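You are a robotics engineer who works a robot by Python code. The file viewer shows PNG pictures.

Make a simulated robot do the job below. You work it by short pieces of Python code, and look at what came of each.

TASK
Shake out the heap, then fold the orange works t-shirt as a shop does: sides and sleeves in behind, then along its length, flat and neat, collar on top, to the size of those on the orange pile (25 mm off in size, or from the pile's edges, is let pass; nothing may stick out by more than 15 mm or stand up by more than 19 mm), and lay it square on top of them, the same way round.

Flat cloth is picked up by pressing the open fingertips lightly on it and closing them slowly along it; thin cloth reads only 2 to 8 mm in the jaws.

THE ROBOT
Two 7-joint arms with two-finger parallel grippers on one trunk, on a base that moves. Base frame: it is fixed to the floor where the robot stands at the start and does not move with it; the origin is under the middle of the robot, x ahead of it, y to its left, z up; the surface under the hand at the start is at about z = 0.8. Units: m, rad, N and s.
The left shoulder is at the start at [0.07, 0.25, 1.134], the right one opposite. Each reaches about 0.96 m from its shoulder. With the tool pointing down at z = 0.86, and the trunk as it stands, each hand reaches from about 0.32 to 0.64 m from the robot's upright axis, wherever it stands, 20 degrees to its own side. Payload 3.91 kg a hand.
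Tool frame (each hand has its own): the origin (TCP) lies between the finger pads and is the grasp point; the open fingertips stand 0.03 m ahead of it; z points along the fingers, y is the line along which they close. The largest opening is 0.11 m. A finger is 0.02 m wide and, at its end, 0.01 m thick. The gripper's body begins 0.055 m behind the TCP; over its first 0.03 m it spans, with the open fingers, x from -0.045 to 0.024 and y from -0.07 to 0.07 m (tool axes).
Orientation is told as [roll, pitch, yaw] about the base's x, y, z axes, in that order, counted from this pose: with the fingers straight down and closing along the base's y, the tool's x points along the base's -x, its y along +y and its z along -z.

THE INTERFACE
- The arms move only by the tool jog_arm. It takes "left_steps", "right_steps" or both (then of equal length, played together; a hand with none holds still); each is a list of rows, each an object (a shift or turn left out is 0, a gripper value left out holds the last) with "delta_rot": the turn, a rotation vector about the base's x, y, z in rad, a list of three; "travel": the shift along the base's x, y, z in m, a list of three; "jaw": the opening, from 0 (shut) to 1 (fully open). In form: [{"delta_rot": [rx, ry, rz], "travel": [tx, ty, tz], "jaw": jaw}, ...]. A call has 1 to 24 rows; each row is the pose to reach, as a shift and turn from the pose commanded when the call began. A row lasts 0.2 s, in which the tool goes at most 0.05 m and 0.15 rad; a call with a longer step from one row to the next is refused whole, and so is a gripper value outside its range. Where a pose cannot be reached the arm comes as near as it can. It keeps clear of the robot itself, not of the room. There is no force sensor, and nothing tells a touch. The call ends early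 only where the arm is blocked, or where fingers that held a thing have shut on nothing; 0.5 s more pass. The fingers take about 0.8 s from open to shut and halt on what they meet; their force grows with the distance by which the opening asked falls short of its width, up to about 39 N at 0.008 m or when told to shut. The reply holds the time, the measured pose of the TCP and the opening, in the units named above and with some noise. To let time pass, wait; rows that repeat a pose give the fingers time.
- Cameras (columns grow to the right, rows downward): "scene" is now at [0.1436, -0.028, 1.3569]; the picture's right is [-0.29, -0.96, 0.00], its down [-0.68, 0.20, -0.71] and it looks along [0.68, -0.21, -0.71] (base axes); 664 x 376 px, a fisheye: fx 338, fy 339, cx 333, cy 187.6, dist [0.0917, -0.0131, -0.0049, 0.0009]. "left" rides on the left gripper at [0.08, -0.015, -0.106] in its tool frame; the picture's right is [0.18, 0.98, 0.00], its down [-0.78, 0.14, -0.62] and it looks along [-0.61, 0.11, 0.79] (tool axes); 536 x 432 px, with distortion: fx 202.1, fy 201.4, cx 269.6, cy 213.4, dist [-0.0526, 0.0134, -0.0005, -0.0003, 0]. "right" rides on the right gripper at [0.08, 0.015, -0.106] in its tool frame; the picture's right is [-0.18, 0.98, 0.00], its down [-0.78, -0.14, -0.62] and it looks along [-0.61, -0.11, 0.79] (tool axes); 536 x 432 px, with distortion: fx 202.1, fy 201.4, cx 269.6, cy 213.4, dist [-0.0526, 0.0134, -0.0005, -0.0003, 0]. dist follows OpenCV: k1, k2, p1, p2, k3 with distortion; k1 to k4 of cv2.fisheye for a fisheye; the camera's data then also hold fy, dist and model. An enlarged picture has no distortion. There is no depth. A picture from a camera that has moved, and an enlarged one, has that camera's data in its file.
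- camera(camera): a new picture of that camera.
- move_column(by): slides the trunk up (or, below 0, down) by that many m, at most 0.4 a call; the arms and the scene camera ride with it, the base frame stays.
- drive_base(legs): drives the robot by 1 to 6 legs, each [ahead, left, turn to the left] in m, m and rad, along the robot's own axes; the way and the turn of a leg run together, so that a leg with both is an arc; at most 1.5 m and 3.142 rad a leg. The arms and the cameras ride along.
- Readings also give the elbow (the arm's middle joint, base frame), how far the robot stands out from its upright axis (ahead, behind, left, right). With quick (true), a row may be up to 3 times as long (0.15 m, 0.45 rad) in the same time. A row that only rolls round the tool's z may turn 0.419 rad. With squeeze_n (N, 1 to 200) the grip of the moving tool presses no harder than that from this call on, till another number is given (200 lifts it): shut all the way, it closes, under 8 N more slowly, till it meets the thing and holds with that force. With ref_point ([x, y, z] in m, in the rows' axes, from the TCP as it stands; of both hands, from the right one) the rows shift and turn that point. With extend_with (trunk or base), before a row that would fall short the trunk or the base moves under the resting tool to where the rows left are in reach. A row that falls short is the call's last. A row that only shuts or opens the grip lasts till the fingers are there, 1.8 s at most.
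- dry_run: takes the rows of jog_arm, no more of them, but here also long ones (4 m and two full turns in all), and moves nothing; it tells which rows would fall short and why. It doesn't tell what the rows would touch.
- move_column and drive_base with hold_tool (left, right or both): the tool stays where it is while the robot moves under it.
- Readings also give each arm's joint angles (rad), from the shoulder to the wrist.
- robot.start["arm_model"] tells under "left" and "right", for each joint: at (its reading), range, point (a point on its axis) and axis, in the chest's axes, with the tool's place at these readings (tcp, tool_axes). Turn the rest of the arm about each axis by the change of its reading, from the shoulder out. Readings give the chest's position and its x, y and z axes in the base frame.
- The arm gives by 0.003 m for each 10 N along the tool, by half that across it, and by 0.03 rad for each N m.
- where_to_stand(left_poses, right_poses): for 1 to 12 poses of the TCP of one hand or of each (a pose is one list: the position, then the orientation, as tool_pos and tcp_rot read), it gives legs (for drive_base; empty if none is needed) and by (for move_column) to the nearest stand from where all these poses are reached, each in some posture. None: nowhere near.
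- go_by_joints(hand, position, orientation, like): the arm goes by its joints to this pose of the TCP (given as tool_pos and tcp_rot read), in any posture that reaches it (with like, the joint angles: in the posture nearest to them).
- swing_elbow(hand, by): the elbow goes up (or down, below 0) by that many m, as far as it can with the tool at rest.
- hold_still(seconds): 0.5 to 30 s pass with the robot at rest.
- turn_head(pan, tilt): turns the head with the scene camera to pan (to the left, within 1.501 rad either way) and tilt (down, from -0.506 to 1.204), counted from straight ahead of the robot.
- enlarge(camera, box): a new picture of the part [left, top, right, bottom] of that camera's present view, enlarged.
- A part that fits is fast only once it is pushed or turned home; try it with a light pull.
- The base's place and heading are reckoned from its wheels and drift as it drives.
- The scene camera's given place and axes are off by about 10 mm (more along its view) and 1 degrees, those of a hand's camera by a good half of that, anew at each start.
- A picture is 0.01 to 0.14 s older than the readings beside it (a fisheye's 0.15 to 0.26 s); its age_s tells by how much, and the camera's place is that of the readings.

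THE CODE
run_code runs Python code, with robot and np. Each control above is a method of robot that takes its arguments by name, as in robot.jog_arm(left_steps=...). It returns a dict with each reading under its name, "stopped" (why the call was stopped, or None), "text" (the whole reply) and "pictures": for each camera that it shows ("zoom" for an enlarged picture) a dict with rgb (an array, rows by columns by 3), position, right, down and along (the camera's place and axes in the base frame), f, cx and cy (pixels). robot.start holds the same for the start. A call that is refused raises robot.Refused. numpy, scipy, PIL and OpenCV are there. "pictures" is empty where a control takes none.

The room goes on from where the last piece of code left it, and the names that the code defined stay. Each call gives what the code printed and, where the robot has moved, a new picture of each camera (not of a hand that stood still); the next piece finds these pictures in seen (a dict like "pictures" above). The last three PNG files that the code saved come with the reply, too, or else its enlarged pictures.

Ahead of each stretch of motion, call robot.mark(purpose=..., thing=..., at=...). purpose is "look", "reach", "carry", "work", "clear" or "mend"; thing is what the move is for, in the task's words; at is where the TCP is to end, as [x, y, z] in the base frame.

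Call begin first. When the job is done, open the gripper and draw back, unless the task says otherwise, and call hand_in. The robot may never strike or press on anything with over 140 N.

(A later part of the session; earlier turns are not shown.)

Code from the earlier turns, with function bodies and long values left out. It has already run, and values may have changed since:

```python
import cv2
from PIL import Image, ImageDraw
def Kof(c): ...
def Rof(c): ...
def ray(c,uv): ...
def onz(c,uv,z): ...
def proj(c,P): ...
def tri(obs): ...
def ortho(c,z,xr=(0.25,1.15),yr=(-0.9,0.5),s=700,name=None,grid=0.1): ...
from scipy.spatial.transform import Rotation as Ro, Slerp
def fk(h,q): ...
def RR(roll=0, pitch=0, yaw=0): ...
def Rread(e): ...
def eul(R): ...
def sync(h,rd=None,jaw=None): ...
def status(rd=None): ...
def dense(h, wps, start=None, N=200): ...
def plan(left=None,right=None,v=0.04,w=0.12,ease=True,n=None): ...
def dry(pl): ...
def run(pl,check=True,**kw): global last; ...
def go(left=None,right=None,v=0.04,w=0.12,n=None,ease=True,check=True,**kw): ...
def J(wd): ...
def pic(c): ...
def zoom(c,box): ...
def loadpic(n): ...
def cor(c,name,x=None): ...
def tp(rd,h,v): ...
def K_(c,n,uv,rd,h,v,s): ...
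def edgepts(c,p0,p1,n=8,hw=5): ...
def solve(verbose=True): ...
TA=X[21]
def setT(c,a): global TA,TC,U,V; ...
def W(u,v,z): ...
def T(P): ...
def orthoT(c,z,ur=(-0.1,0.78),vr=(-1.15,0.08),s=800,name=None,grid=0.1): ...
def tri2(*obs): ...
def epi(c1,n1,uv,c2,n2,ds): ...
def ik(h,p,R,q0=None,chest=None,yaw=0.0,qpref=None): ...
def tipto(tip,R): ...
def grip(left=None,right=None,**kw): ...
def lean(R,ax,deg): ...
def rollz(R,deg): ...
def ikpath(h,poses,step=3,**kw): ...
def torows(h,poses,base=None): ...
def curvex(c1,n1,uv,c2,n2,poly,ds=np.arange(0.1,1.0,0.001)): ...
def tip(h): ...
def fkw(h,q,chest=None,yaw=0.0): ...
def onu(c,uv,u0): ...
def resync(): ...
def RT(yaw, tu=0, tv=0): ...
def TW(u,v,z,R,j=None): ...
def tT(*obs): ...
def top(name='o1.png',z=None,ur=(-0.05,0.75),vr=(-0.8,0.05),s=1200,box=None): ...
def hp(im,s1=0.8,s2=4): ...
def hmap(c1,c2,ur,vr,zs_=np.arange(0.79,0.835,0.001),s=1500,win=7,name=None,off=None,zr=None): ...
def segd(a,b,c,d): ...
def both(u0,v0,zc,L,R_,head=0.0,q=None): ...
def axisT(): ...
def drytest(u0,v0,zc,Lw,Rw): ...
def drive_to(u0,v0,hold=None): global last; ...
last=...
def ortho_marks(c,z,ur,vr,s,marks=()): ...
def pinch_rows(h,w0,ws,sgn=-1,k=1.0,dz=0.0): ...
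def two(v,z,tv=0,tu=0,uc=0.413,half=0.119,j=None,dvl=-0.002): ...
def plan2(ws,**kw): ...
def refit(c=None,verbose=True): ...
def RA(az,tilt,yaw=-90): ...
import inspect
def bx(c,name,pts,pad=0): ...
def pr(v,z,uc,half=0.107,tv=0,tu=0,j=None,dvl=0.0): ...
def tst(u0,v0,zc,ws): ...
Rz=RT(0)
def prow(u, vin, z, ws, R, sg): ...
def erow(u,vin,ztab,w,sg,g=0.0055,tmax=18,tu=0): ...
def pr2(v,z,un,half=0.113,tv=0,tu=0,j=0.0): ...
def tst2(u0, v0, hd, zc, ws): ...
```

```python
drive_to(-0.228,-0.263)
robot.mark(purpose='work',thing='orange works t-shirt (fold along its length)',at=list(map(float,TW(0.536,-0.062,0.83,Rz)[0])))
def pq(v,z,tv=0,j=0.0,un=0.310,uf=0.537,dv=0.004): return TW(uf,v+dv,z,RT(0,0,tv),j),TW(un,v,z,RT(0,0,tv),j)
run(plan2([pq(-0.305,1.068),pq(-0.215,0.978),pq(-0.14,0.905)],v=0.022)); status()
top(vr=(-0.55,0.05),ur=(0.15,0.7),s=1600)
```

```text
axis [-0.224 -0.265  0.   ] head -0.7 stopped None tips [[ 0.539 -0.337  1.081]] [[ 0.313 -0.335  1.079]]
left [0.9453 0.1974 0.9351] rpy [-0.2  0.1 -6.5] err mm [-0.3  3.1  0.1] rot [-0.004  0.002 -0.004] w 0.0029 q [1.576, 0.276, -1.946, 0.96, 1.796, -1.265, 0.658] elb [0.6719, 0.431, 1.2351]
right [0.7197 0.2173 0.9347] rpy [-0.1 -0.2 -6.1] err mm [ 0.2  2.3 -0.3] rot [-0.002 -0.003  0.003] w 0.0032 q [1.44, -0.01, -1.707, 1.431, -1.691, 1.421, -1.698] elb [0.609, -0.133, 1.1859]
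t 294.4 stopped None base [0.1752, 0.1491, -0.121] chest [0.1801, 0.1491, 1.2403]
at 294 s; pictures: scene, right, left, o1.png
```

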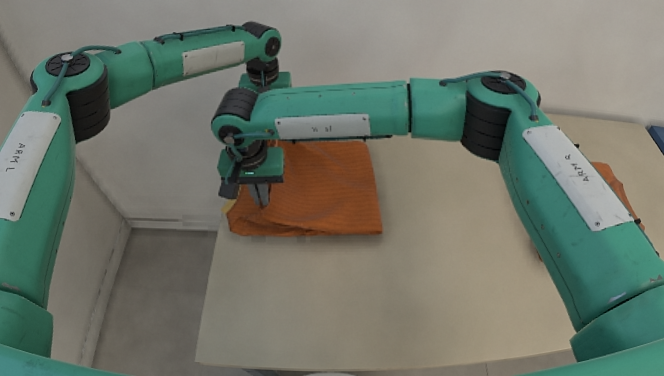

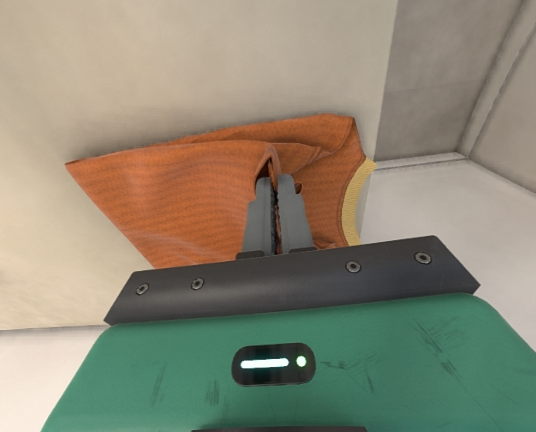

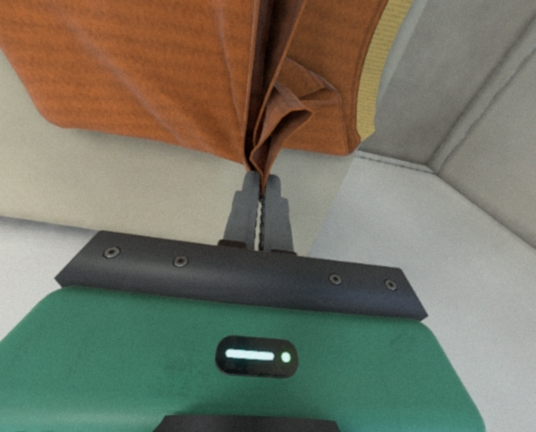

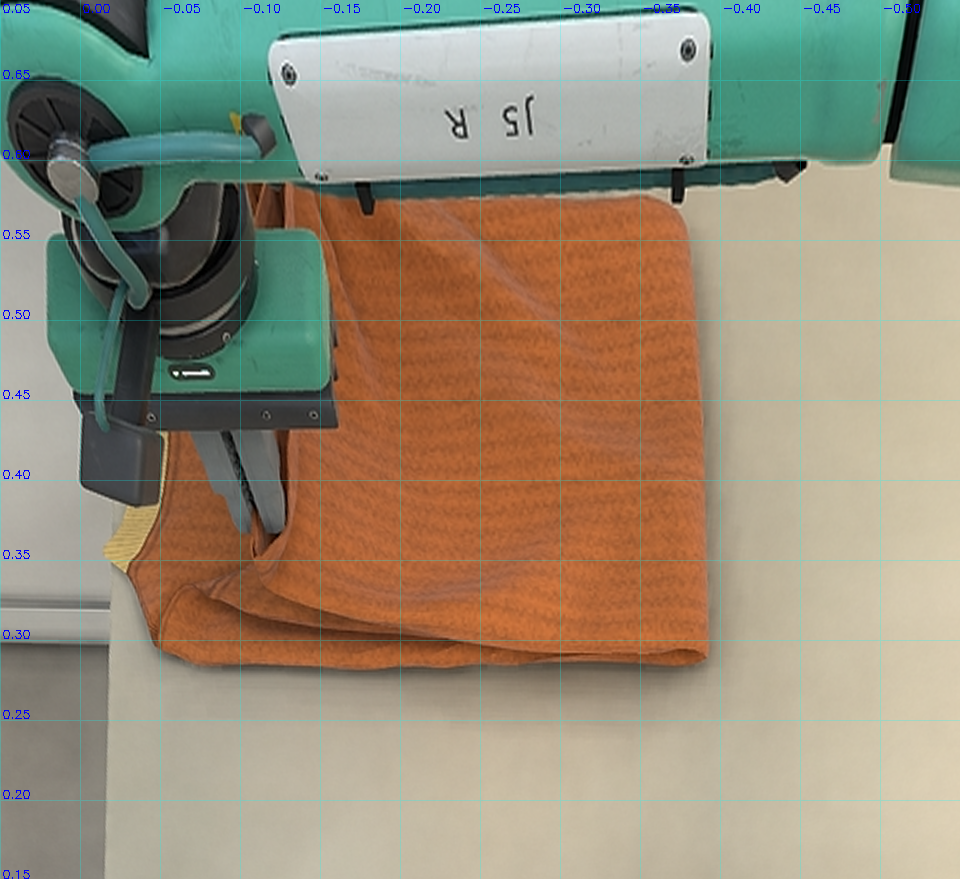

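```python
run(plan2([pq(-0.102,0.905,un=0.308,uf=0.536,dv=0.008)],v=0.015)); status()
z1=zoom('left',[170,20,400,250]); z2=zoom('right',[170,70,400,300])
Image.fromarray(np.hstack([z1['rgb'],z2['rgb']])).save('b.png')
top(vr=(-0.55,0.05),ur=(0.15,0.7),s=1600)
```

```text
left [0.949  0.2395 0.9347] rpy [-0.2  0.2 -6.5] err mm [-0.2  3.4 -0.3] rot [-0.004  0.004 -0.004] w 0.0029 q [1.595, 0.351, -1.974, 1.002, 1.812, -1.251, 0.618] elb [0.668, 0.4609, 1.2401]
right [0.722  0.2552 0.9348] rpy [-0.1 -0.2 -6.1] err mm [ 0.3  2.2 -0.2] rot [-0.002 -0.003  0.003] w 0.0032 q [1.436, -0.103, -1.702, 1.333, -1.682, 1.428, -1.703] elb [0.609, -0.0959, 1.1829]
t 296.5 stopped None base [0.1752, 0.1491, -0.121] chest [0.1802, 0.1494, 1.2381]
at 297 s; pictures: scene, right, left, b.png, o1.png
```

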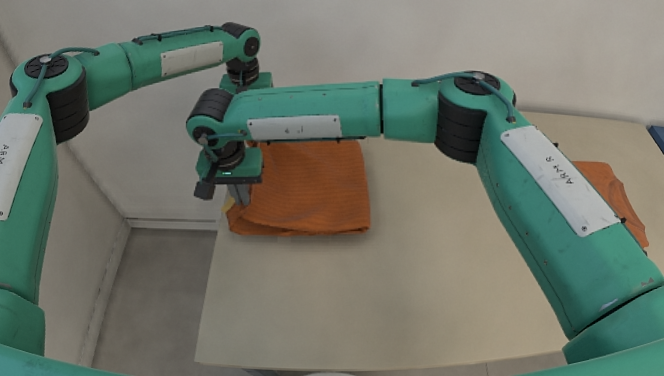

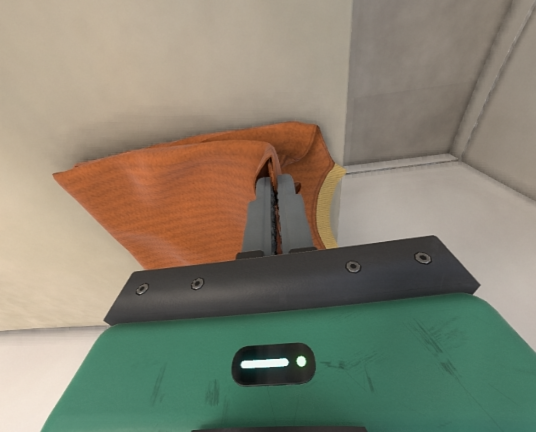

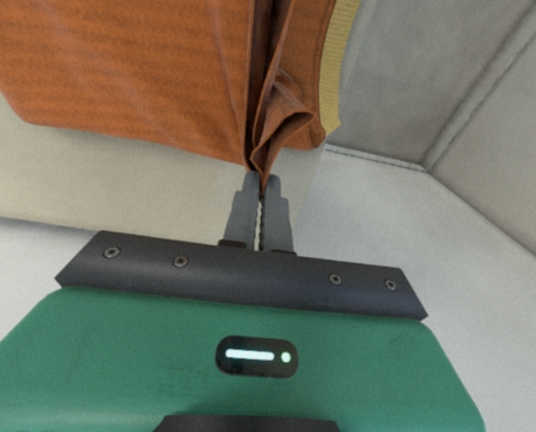

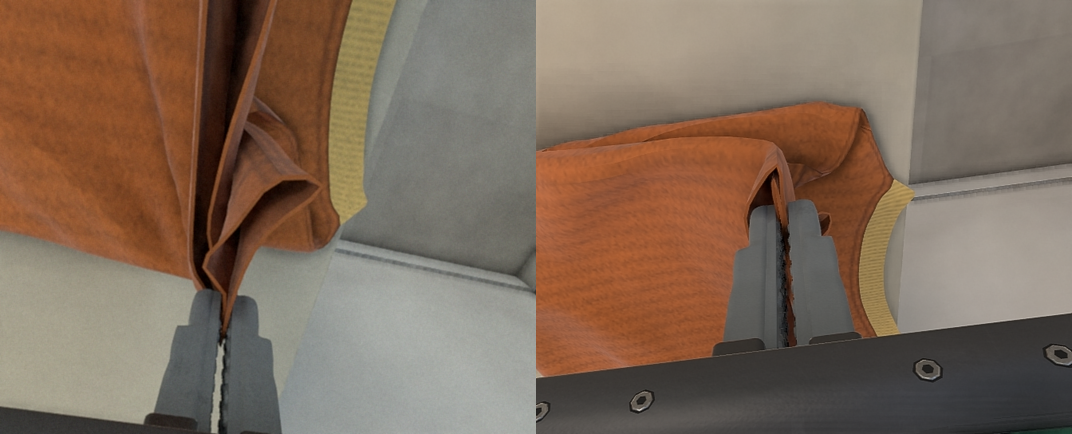

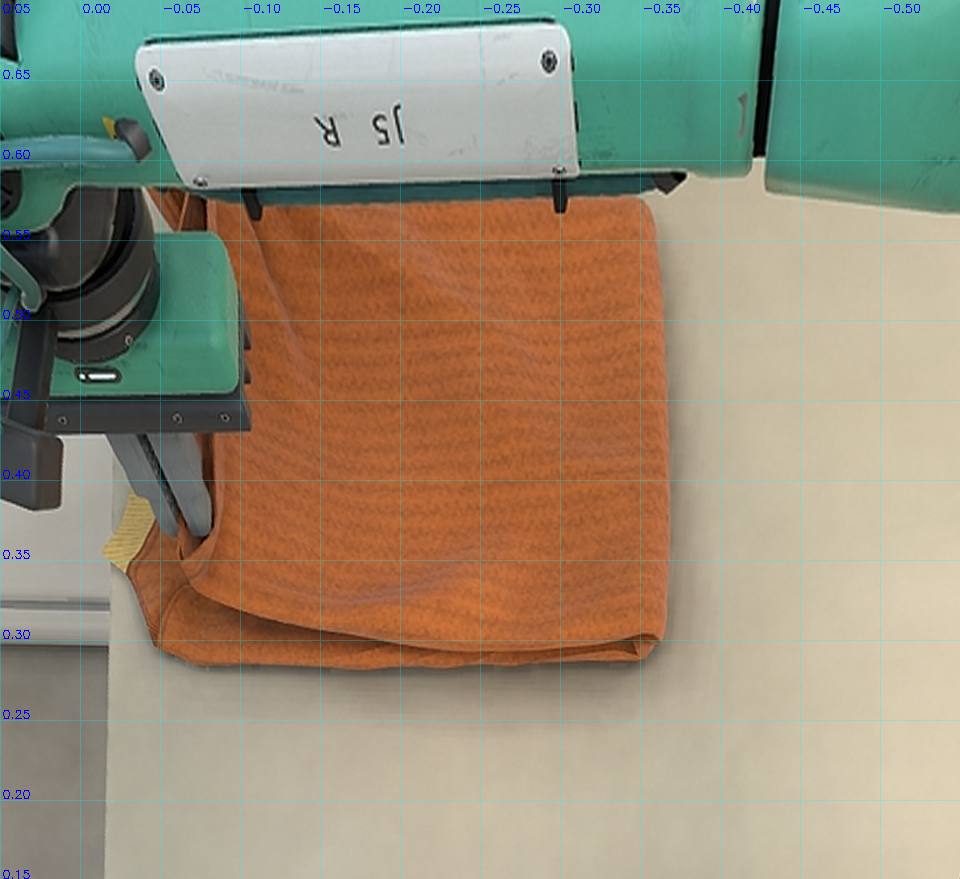

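```python
z1=zoom('left',[250,60,380,190]); z2=zoom('right',[250,90,380,220])
a=orthoT(cor(z1,'left'),0.803,(0.46,0.58),(-0.10,0.02),4000,None,0.01)
b_=orthoT(cor(z2,'right'),0.803,(0.26,0.38),(-0.10,0.02),4000,None,0.01)
Image.fromarray(np.hstack([a,b_])).save('a.png')
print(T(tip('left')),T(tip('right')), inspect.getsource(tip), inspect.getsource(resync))
```

```text
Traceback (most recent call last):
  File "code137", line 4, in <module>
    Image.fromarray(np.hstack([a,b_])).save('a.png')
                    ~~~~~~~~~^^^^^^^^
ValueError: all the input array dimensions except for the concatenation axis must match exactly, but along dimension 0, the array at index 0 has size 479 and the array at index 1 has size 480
at 297 s; pictures: 608_zoom.png, 609_zoom.png
```

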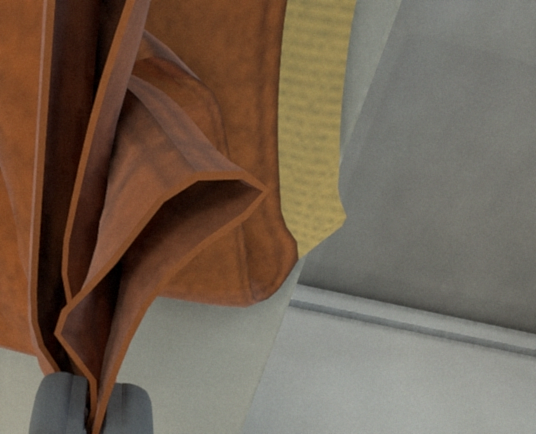

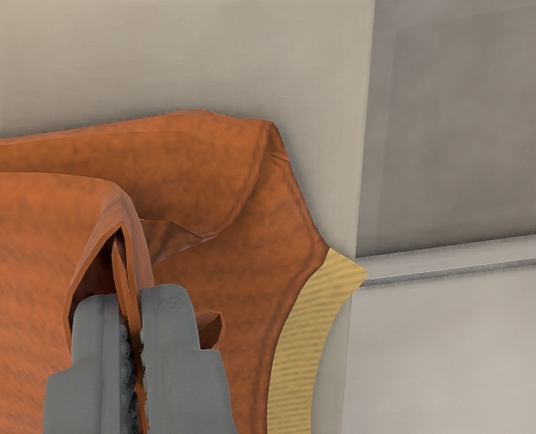

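```python
def hs(*ims):
    H=min(i.shape[0] for i in ims); return np.hstack([i[:H] for i in ims])
Image.fromarray(hs(a,b_)).save('a.png')
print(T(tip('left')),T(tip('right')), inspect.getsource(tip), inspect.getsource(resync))
```

```text
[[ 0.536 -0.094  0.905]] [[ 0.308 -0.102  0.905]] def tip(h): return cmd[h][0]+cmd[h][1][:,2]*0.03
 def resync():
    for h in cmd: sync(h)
at 297 s; pictures: a.png
```

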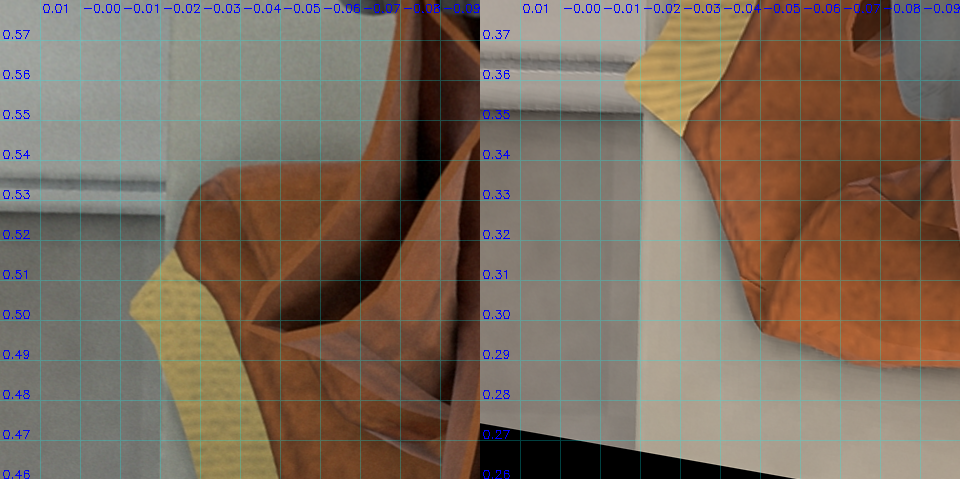

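```python
run(plan2([pq(-0.085,0.868,un=0.308,uf=0.534,dv=0.009),pq(-0.072,0.830,un=0.308,uf=0.532,dv=0.010)],v=0.016)); status()
z1=zoom('left',[170,60,400,290]); z2=zoom('right',[170,70,400,300])
Image.fromarray(hs(z1['rgb'],z2['rgb'])).save('b.png')
top(vr=(-0.55,0.05),ur=(0.15,0.7),s=1600)
```

```text
left [0.9479 0.2712 0.8602] rpy [-0.2  0.1 -6.5] err mm [-0.8  2.8  0.2] rot [-0.004  0.002 -0.004] w 0.0029 q [1.48, 0.368, -1.991, 0.941, 1.778, -1.154, 0.557] elb [0.664, 0.4679, 1.1988]
right [0.7254 0.2852 0.8606] rpy [-0.2 -0.3 -6.1] err mm [0.4 2.4 0.6] rot [-0.005 -0.005  0.003] w 0.0032 q [1.323, -0.208, -1.775, 1.148, -1.744, 1.337, -1.756] elb [0.5969, -0.0528, 1.143]
t 299.2 stopped None base [0.1752, 0.1491, -0.121] chest [0.1801, 0.1495, 1.2413]
at 299 s; pictures: scene, right, left, b.png, o1.png
```

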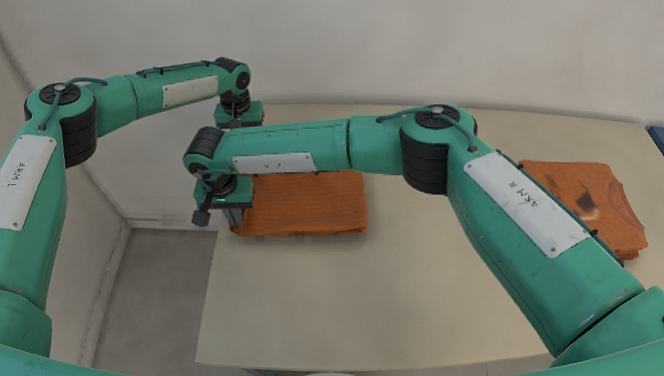

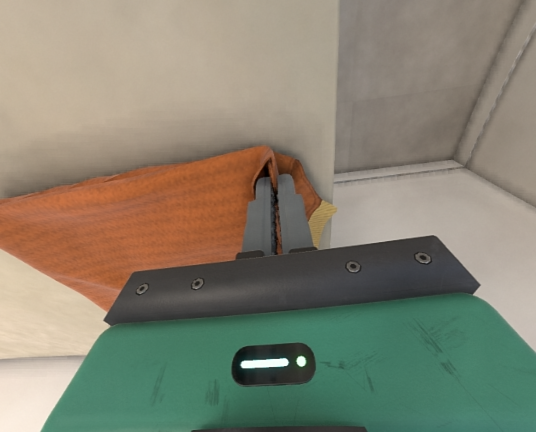

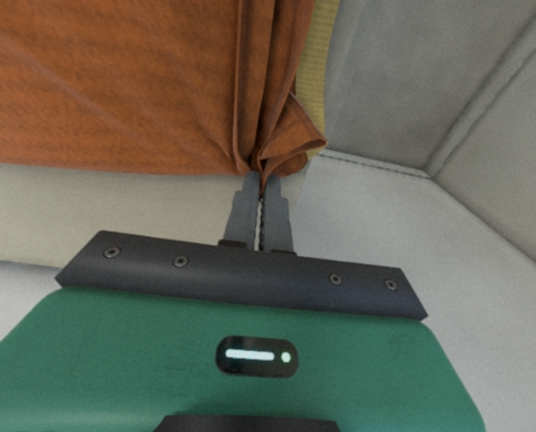

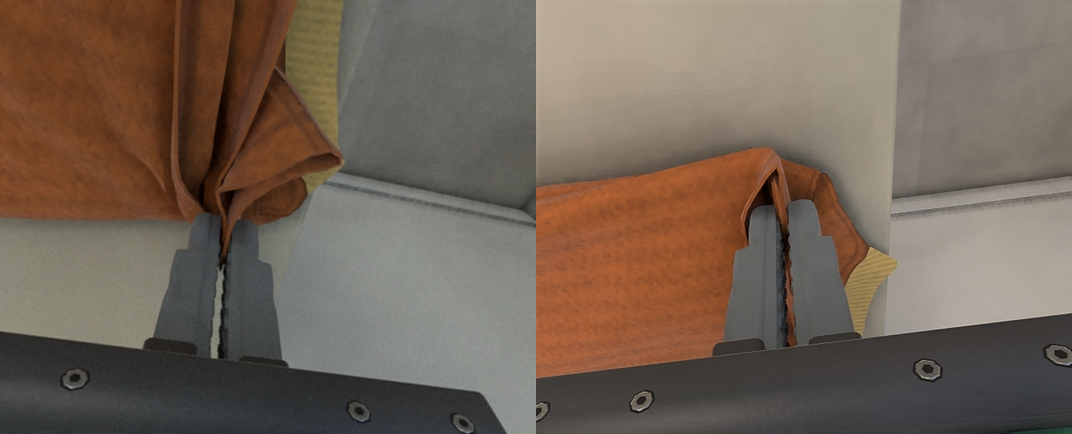

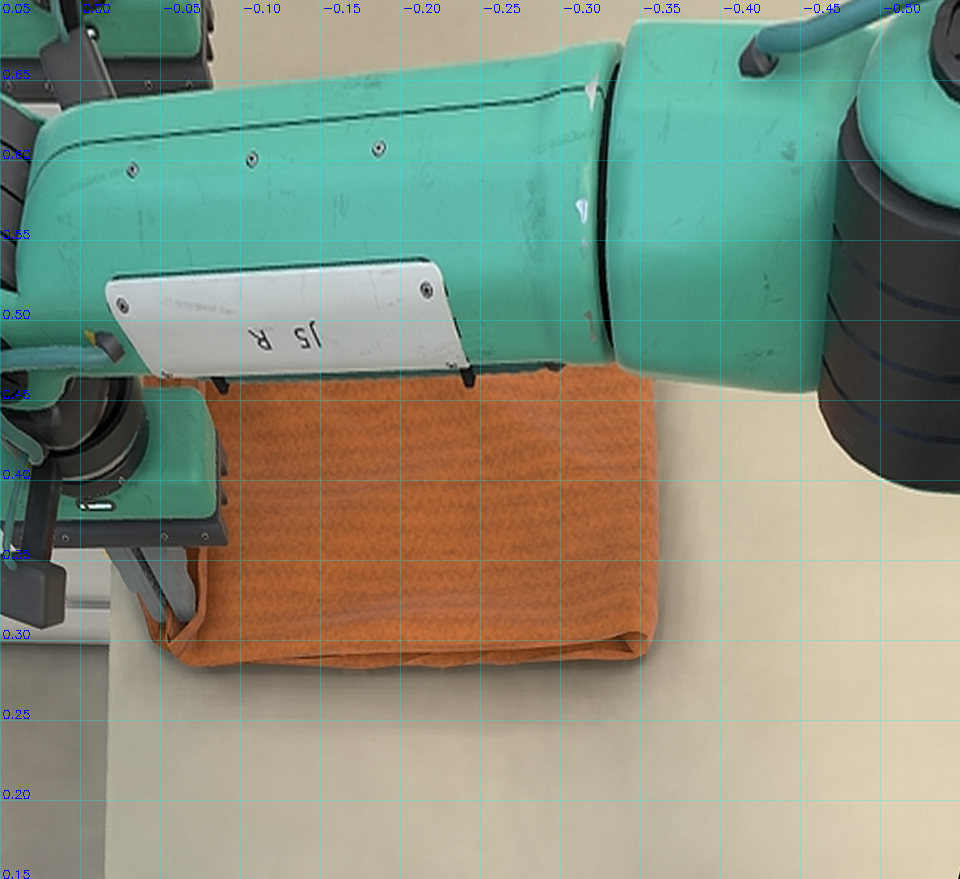

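```python
robot.mark(purpose='clear',thing='hem of the orange works t-shirt',at=list(map(float,TW(0.532,-0.04,0.875,Rz)[0])))
kw=dict(un=0.308,uf=0.532,dv=0.010)
ws=[pq(-0.072+(w-0.003)/2,0.829,j=J(w),**kw) for w in (0.012,0.022,0.032,0.036)]
run({'left':[w[0] for w in ws],'right':[w[1] for w in ws]})
run(plan2([pq(-0.042,0.833,j=J(0.036),**kw),pq(-0.028,0.848,j=J(0.036),**kw),pq(-0.035,0.872,j=J(0.038),**kw)],v=0.012)); status()
z1=zoom('left',[150,40,380,270]); z2=zoom('right',[150,70,380,300])
Image.fromarray(hs(z1['rgb'],z2['rgb'])).save('b.png')
a=orthoT(cor(z1,'left'),0.815,(0.45,0.57),(-0.12,0.02),4000,None,0.01)
b_=orthoT(cor(z2,'right'),0.815,(0.26,0.38),(-0.12,0.02),4000,None,0.01)
Image.fromarray(hs(a,b_)).save('a.png')
```

```text
left [0.9521 0.3085 0.902 ] rpy [-0.4 -0.2 -6.4] err mm [-0.6  3.4  0. ] rot [-0.007 -0.002 -0.003] w 0.0362 q [1.548, 0.456, -1.984, 1.016, 1.785, -1.192, 0.536] elb [0.658, 0.502, 1.2259]
right [0.7302 0.3223 0.902 ] rpy [-0.3 -0.1 -6. ] err mm [1.2 2.7 0. ] rot [-0.005 -0.001  0.004] w 0.0365 q [1.37, -0.297, -1.73, 1.063, -1.698, 1.395, -1.773] elb [0.595, -0.018, 1.164]
t 302.6 stopped None base [0.1752, 0.1491, -0.121] chest [0.1799, 0.1501, 1.2415]
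at 303 s; pictures: scene, right, left, b.png, a.png
```

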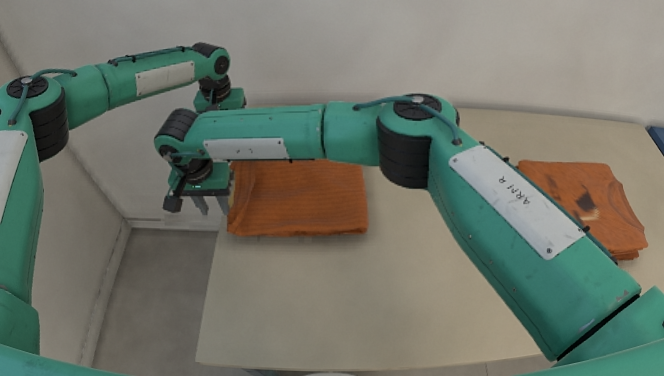

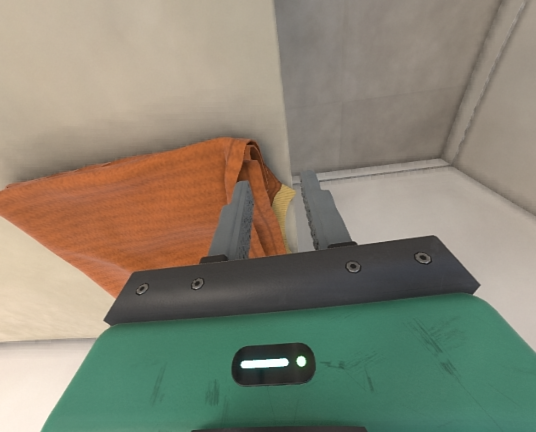

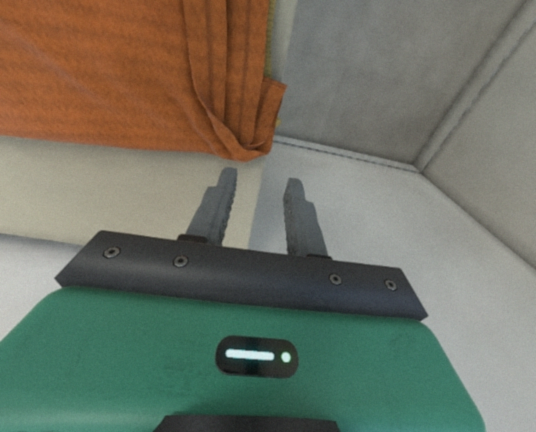

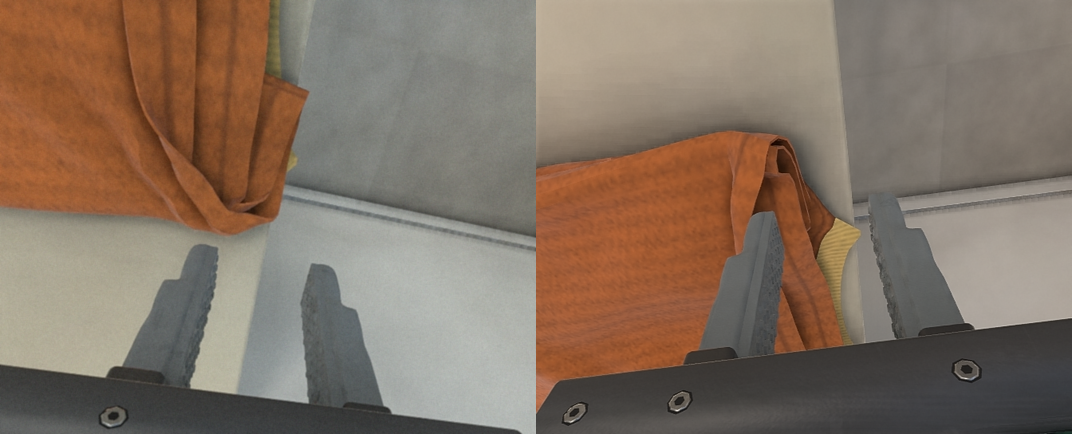

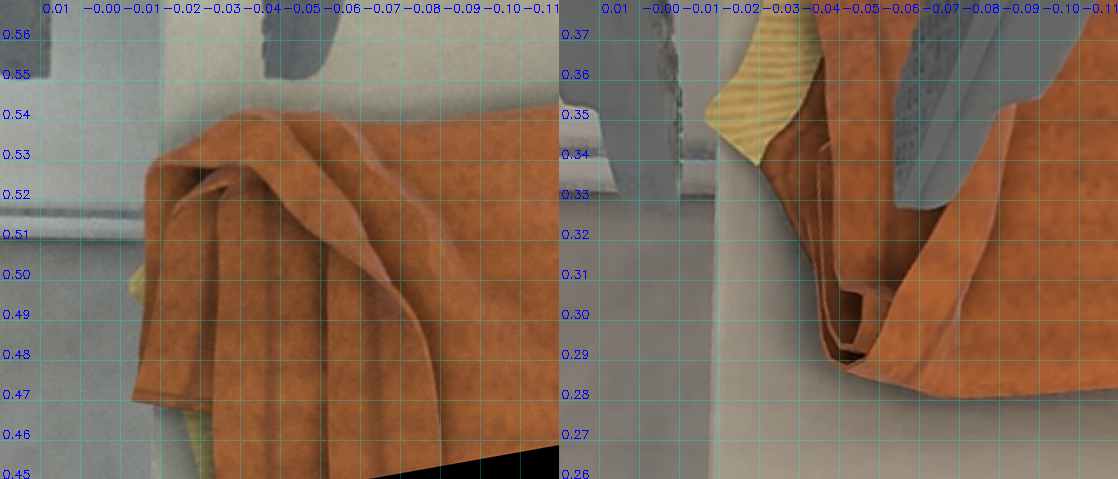

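```python
c=pic('scene'); cl=pic('left'); cr=pic('right')
b4=bx(c,'scene',[(0.55,0.02,0.85),(0.26,-0.2,0.8),(0.55,-0.2,0.85),(0.26,0.02,0.8)])
zs=zoom('scene',b4); Image.fromarray(zs['rgb']).resize((900,int(900*zs['rgb'].shape[0]/zs['rgb'].shape[1])),Image.LANCZOS).save('a.png')
z1=zoom('left',[140,0,340,180]); z2=zoom('right',[160,110,360,280])
Image.fromarray(cv2.resize(hs(z1['rgb'],z2['rgb']),None,fx=1.4,fy=1.4,interpolation=cv2.INTER_CUBIC)).save('b.png')
```

```text
at 303 s; pictures: a.png, b.png
```

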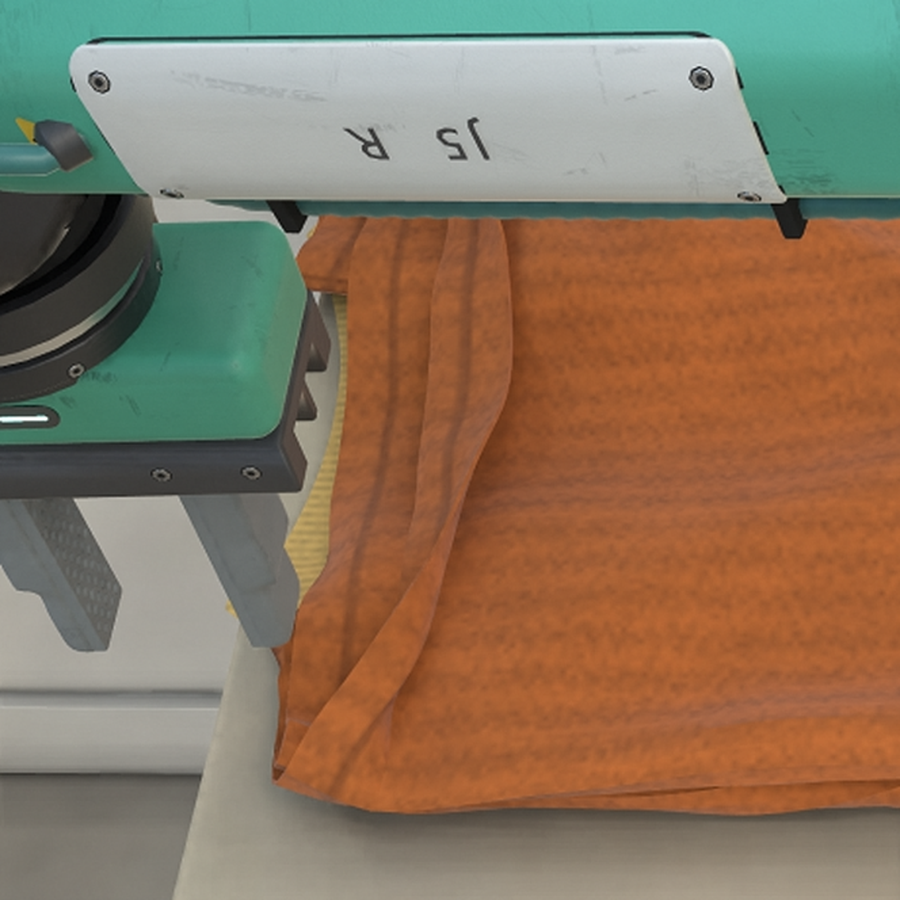

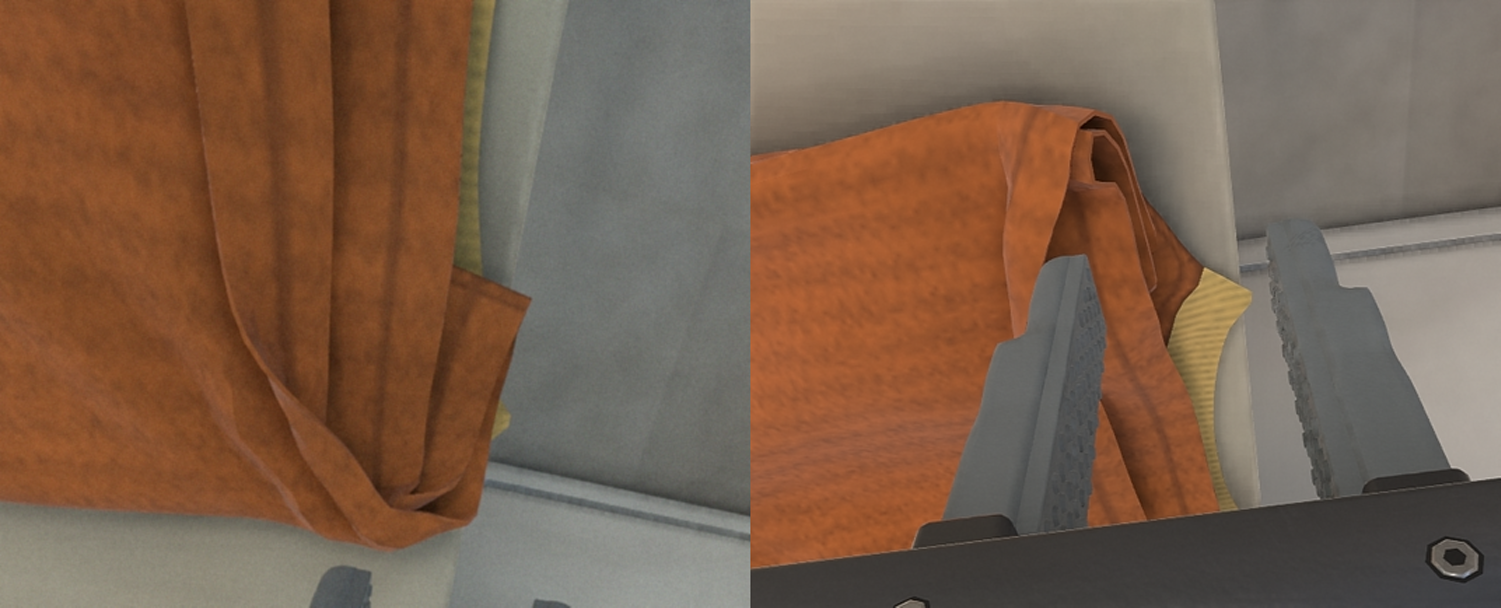

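```python
zl=zoom('left',[60,0,330,200])
b5=bx(c,'scene',[(0.56,0.0,0.85),(0.26,-0.38,0.8),(0.56,-0.38,0.85),(0.26,0.0,0.8)])
zs2=zoom('scene',b5)
Z,Q=hmap(cor(zs,'scene'),cor(zl,'left'),(0.42,0.55),(-0.20,0.0),zs_=np.arange(0.80,0.86,0.001),s=2600,win=8,name='c.png')
zr=zoom('right',[0,110,330,330])
Z,Q=hmap(cor(zs2,'scene'),cor(zr,'right'),(0.27,0.50),(-0.38,0.0),zs_=np.arange(0.80,0.86,0.001),s=1500,win=7,name='a.png')
for u in (0.45,0.47,0.48):
    print(u,dry(plan(left=[TW(u,-0.15,0.86,Rz,J(0.01)),TW(u,-0.15,0.822,Rz,J(0.01)),TW(u,-0.04,0.822,Rz,J(0.01))]))[:200])
```

```text
off 0.003 parallax [-0.73 -0.68] meanQ 0.32317054
off -0.003 parallax [ 0.14 -1.09] meanQ 0.4827378
0.45 every row is in reach
0.47 every row is in reach
0.48 every row is in reach
at 303 s; pictures: scene, c.png, a.png
```

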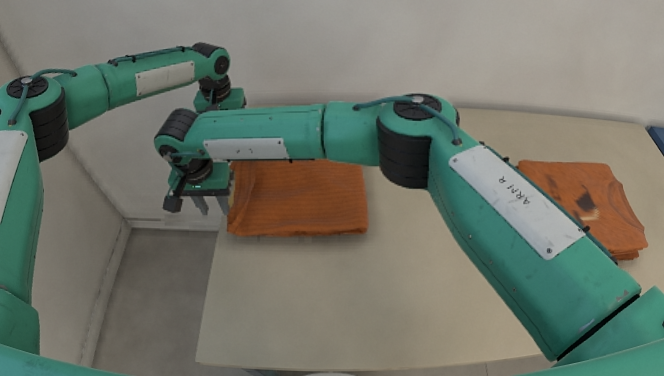

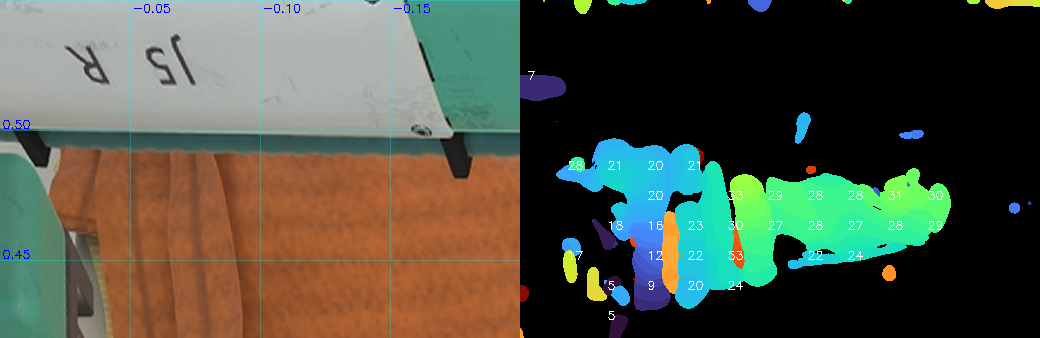

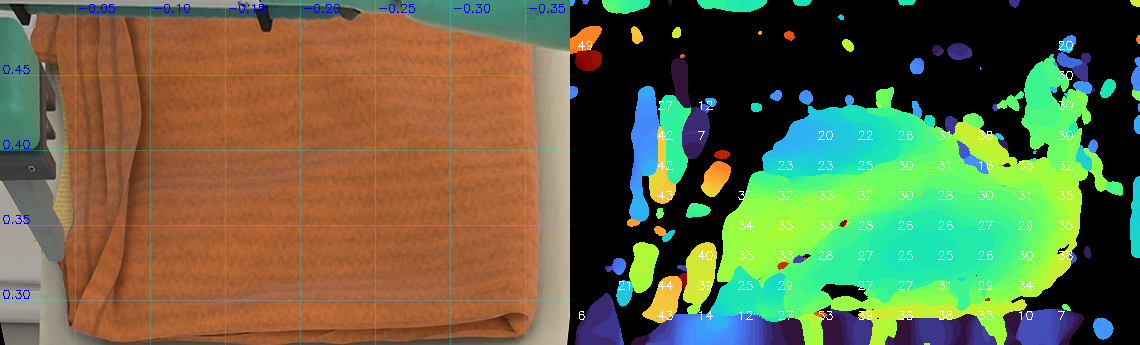

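```python
robot.mark(purpose='mend',thing='hem of the orange works t-shirt (stroke it flat)',at=list(map(float,TW(0.455,-0.035,0.816,Rz)[0])))
jj=J(0.012)
go(left=[TW(0.48,-0.09,0.868,Rz,J(0.02)),TW(0.456,-0.132,0.842,Rz,jj),TW(0.455,-0.122,0.821,Rz,jj)],v=0.025)
go(left=[TW(0.455,-0.085,0.819,Rz,jj),TW(0.455,-0.055,0.816,Rz,jj),TW(0.455,-0.032,0.818,Rz,jj),TW(0.46,-0.022,0.84,Rz,jj),TW(0.50,-0.035,0.872,Rz,J(0.03))],v=0.012)
status()
zs=zoom('scene',b4); Image.fromarray(zs['rgb']).resize((900,int(900*zs['rgb'].shape[0]/zs['rgb'].shape[1])),Image.LANCZOS).save('a.png')
z1=zoom('left',[140,20,360,240]); z2=zoom('right',[160,110,360,280])
Image.fromarray(cv2.resize(hs(z1['rgb'],z2['rgb']),None,fx=1.4,fy=1.4,interpolation=cv2.INTER_CUBIC)).save('b.png')
```

```text
left [0.9193 0.3024 0.9016] rpy [ 0.1  0.1 -6.3] err mm [-0.5  3.7 -0.4] rot [ 0.002  0.002 -0.001] w 0.0301 q [1.616, 0.489, -2.094, 1.178, 1.813, -1.126, 0.637] elb [0.6539, 0.5151, 1.2499]
right [0.7298 0.322  0.9018] rpy [ 0.   0.  -6.3] err mm [ 0.8  2.4 -0.2] rot [ 0.     0.    -0.001] w 0.0365 q [1.363, -0.293, -1.728, 1.065, -1.703, 1.389, -1.768] elb [0.595, -0.019, 1.1642]
t 309.1 stopped None base [0.1752, 0.1491, -0.121] chest [0.1801, 0.1499, 1.2437]
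at 309 s; pictures: scene, left, a.png, b.png
```

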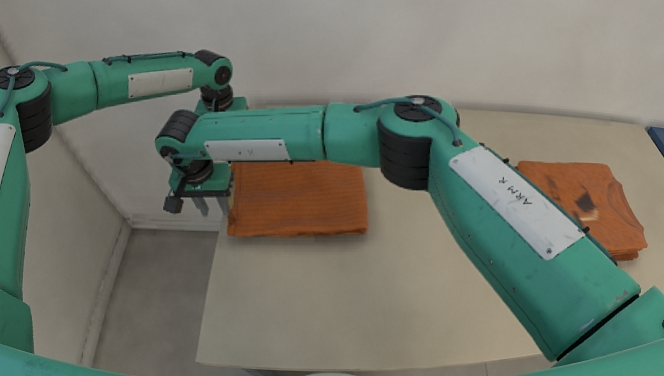

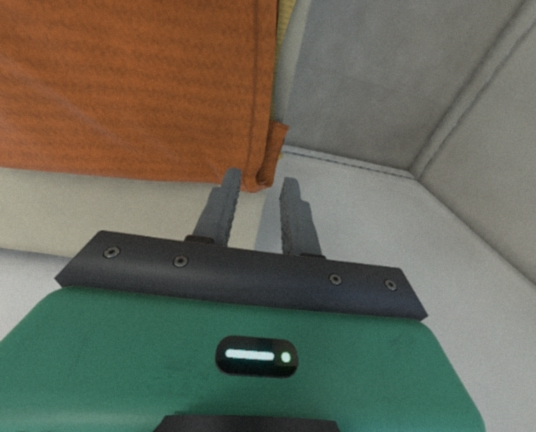

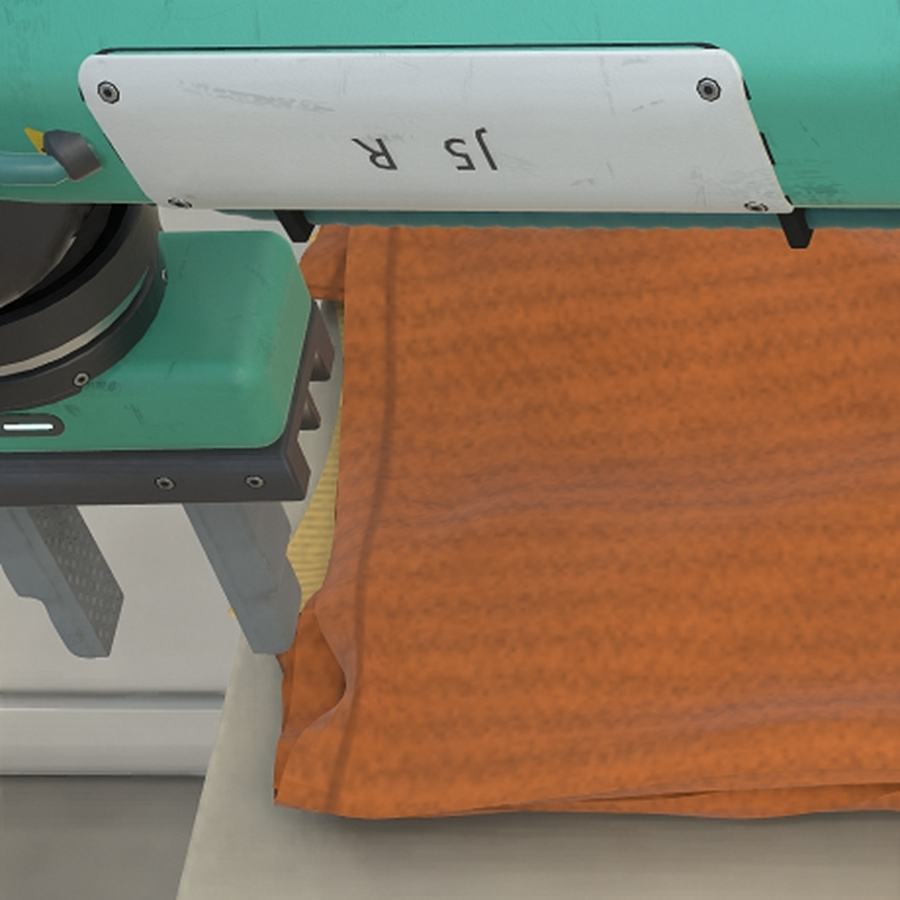

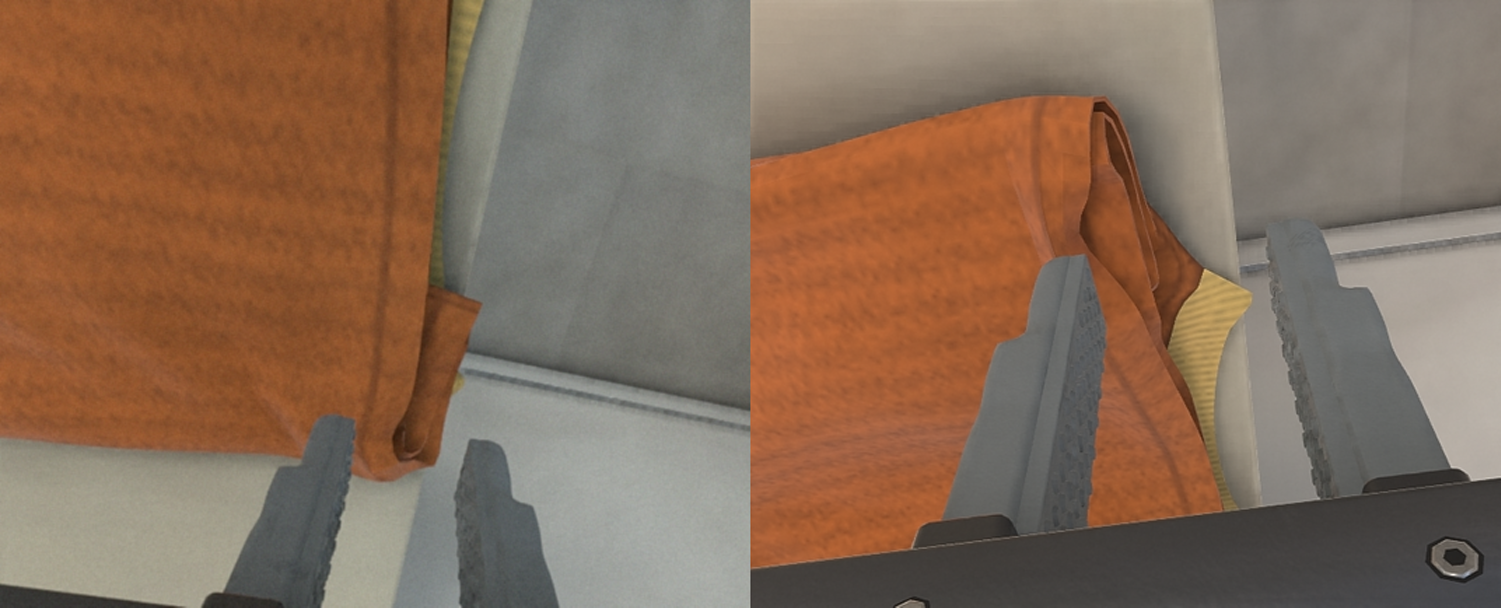

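```python
z1=zoom('left',[200,90,340,230]); z2=zoom('right',[190,110,330,250])
a=orthoT(cor(z1,'left'),0.818,(0.46,0.57),(-0.11,0.01),4000,None,0.01)
b_=orthoT(cor(z2,'right'),0.818,(0.26,0.37),(-0.11,0.01),4000,None,0.01)
Image.fromarray(hs(a,b_)).save('a.png')
def irow(u,vin,zin,w,sg=-1,g=0.009,tmax=16,tu=0):
    # inner finger (sg=-1: on the -v side) stays at (vin,zin); lean keeps the outer tip g lower
    ww=max(w,0.008); th=min(np.degrees(np.arcsin(min(1,g/(ww+0.005)))),tmax); s,c_=np.sin(np.radians(th)),np.cos(np.radians(th))
    return TW(u,vin-sg*ww/2*c_,zin-(ww/2)*s,RT(0,tu,sg*th),J(w) if w>0 else 0.0)
Lw=[irow(0.529,-0.066,0.85,0.056),irow(0.529,-0.066,0.809,0.056)]+[irow(0.529,-0.066,0.809,w) for w in (0.04,0.028,0.016,0)]
Rw=[irow(0.303,-0.080,0.85,0.046),irow(0.303,-0.080,0.8105,0.046)]+[irow(0.303,-0.080,0.8105,w) for w in (0.036,0.026,0.016,0)]
print(dry(plan(left=Lw,right=Rw))[:400])
```

```text
every row is in reach
at 309 s; pictures: scene, a.png
```

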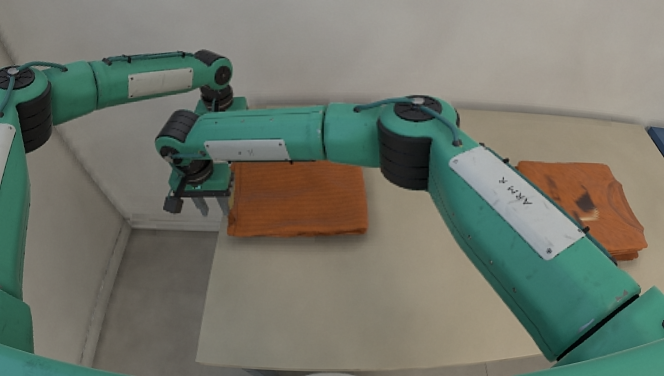

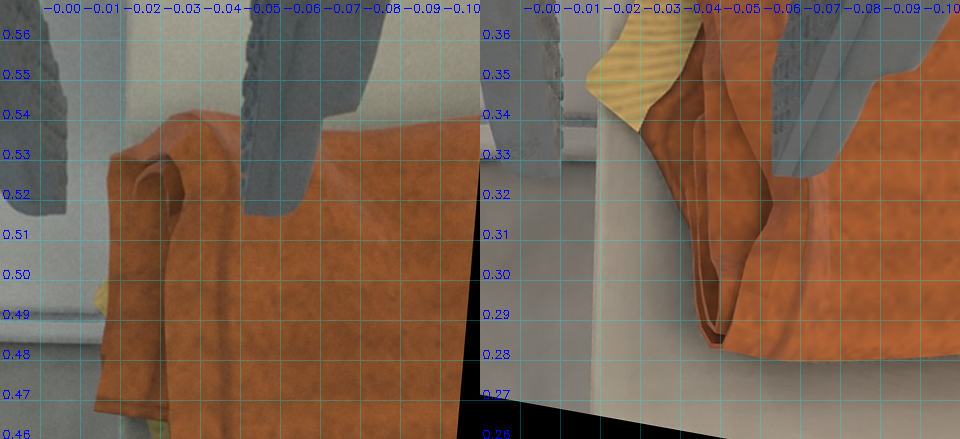

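```python
robot.mark(purpose='reach',thing='collar end of the folded orange works t-shirt',at=list(map(float,irow(0.528,-0.0675,0.809,0.056)[0])))
go(left=[irow(0.528,-0.0675,0.848,0.056)],right=[irow(0.303,-0.0815,0.85,0.044)],v=0.03)
go(left=[irow(0.528,-0.0675,0.809,0.056)],right=[irow(0.303,-0.0815,0.8105,0.044)],v=0.012); status()
z1=zoom('left',[180,90,360,270]); z2=zoom('right',[180,90,360,270])
Image.fromarray(cv2.resize(hs(z1['rgb'],z2['rgb']),None,fx=1.3,fy=1.3,interpolation=cv2.INTER_CUBIC)).save('b.png')
c=pic('scene')
b6=bx(c,'scene',[(0.36,0.01,0.86),(0.25,-0.13,0.79),(0.36,-0.13,0.86),(0.25,0.01,0.79)])
zs=zoom('scene',b6); Image.fromarray(zs['rgb']).save('a.png')
```

```text
left [0.9469 0.2992 0.8346] rpy [-8.7 -0.1 -6.3] err mm [-0.7  3.9  0.1] rot [-0.004 -0.002 -0.001] w 0.0563 q [1.443, 0.435, -2.007, 0.922, 1.937, -1.044, 0.401] elb [0.6561, 0.4941, 1.186]
right [0.7229 0.3032 0.837 ] rpy [-10.9  -0.2  -6.3] err mm [1.  2.3 1.1] rot [-0.006 -0.003 -0.001] w 0.0426 q [1.292, -0.377, -1.852, 0.908, -1.728, 1.457, -1.806] elb [0.5799, 0.0131, 1.1361]
t 311.7 stopped None base [0.1752, 0.1491, -0.121] chest [0.1798, 0.1503, 1.2417]
at 312 s; pictures: scene, right, left, b.png, a.png
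```

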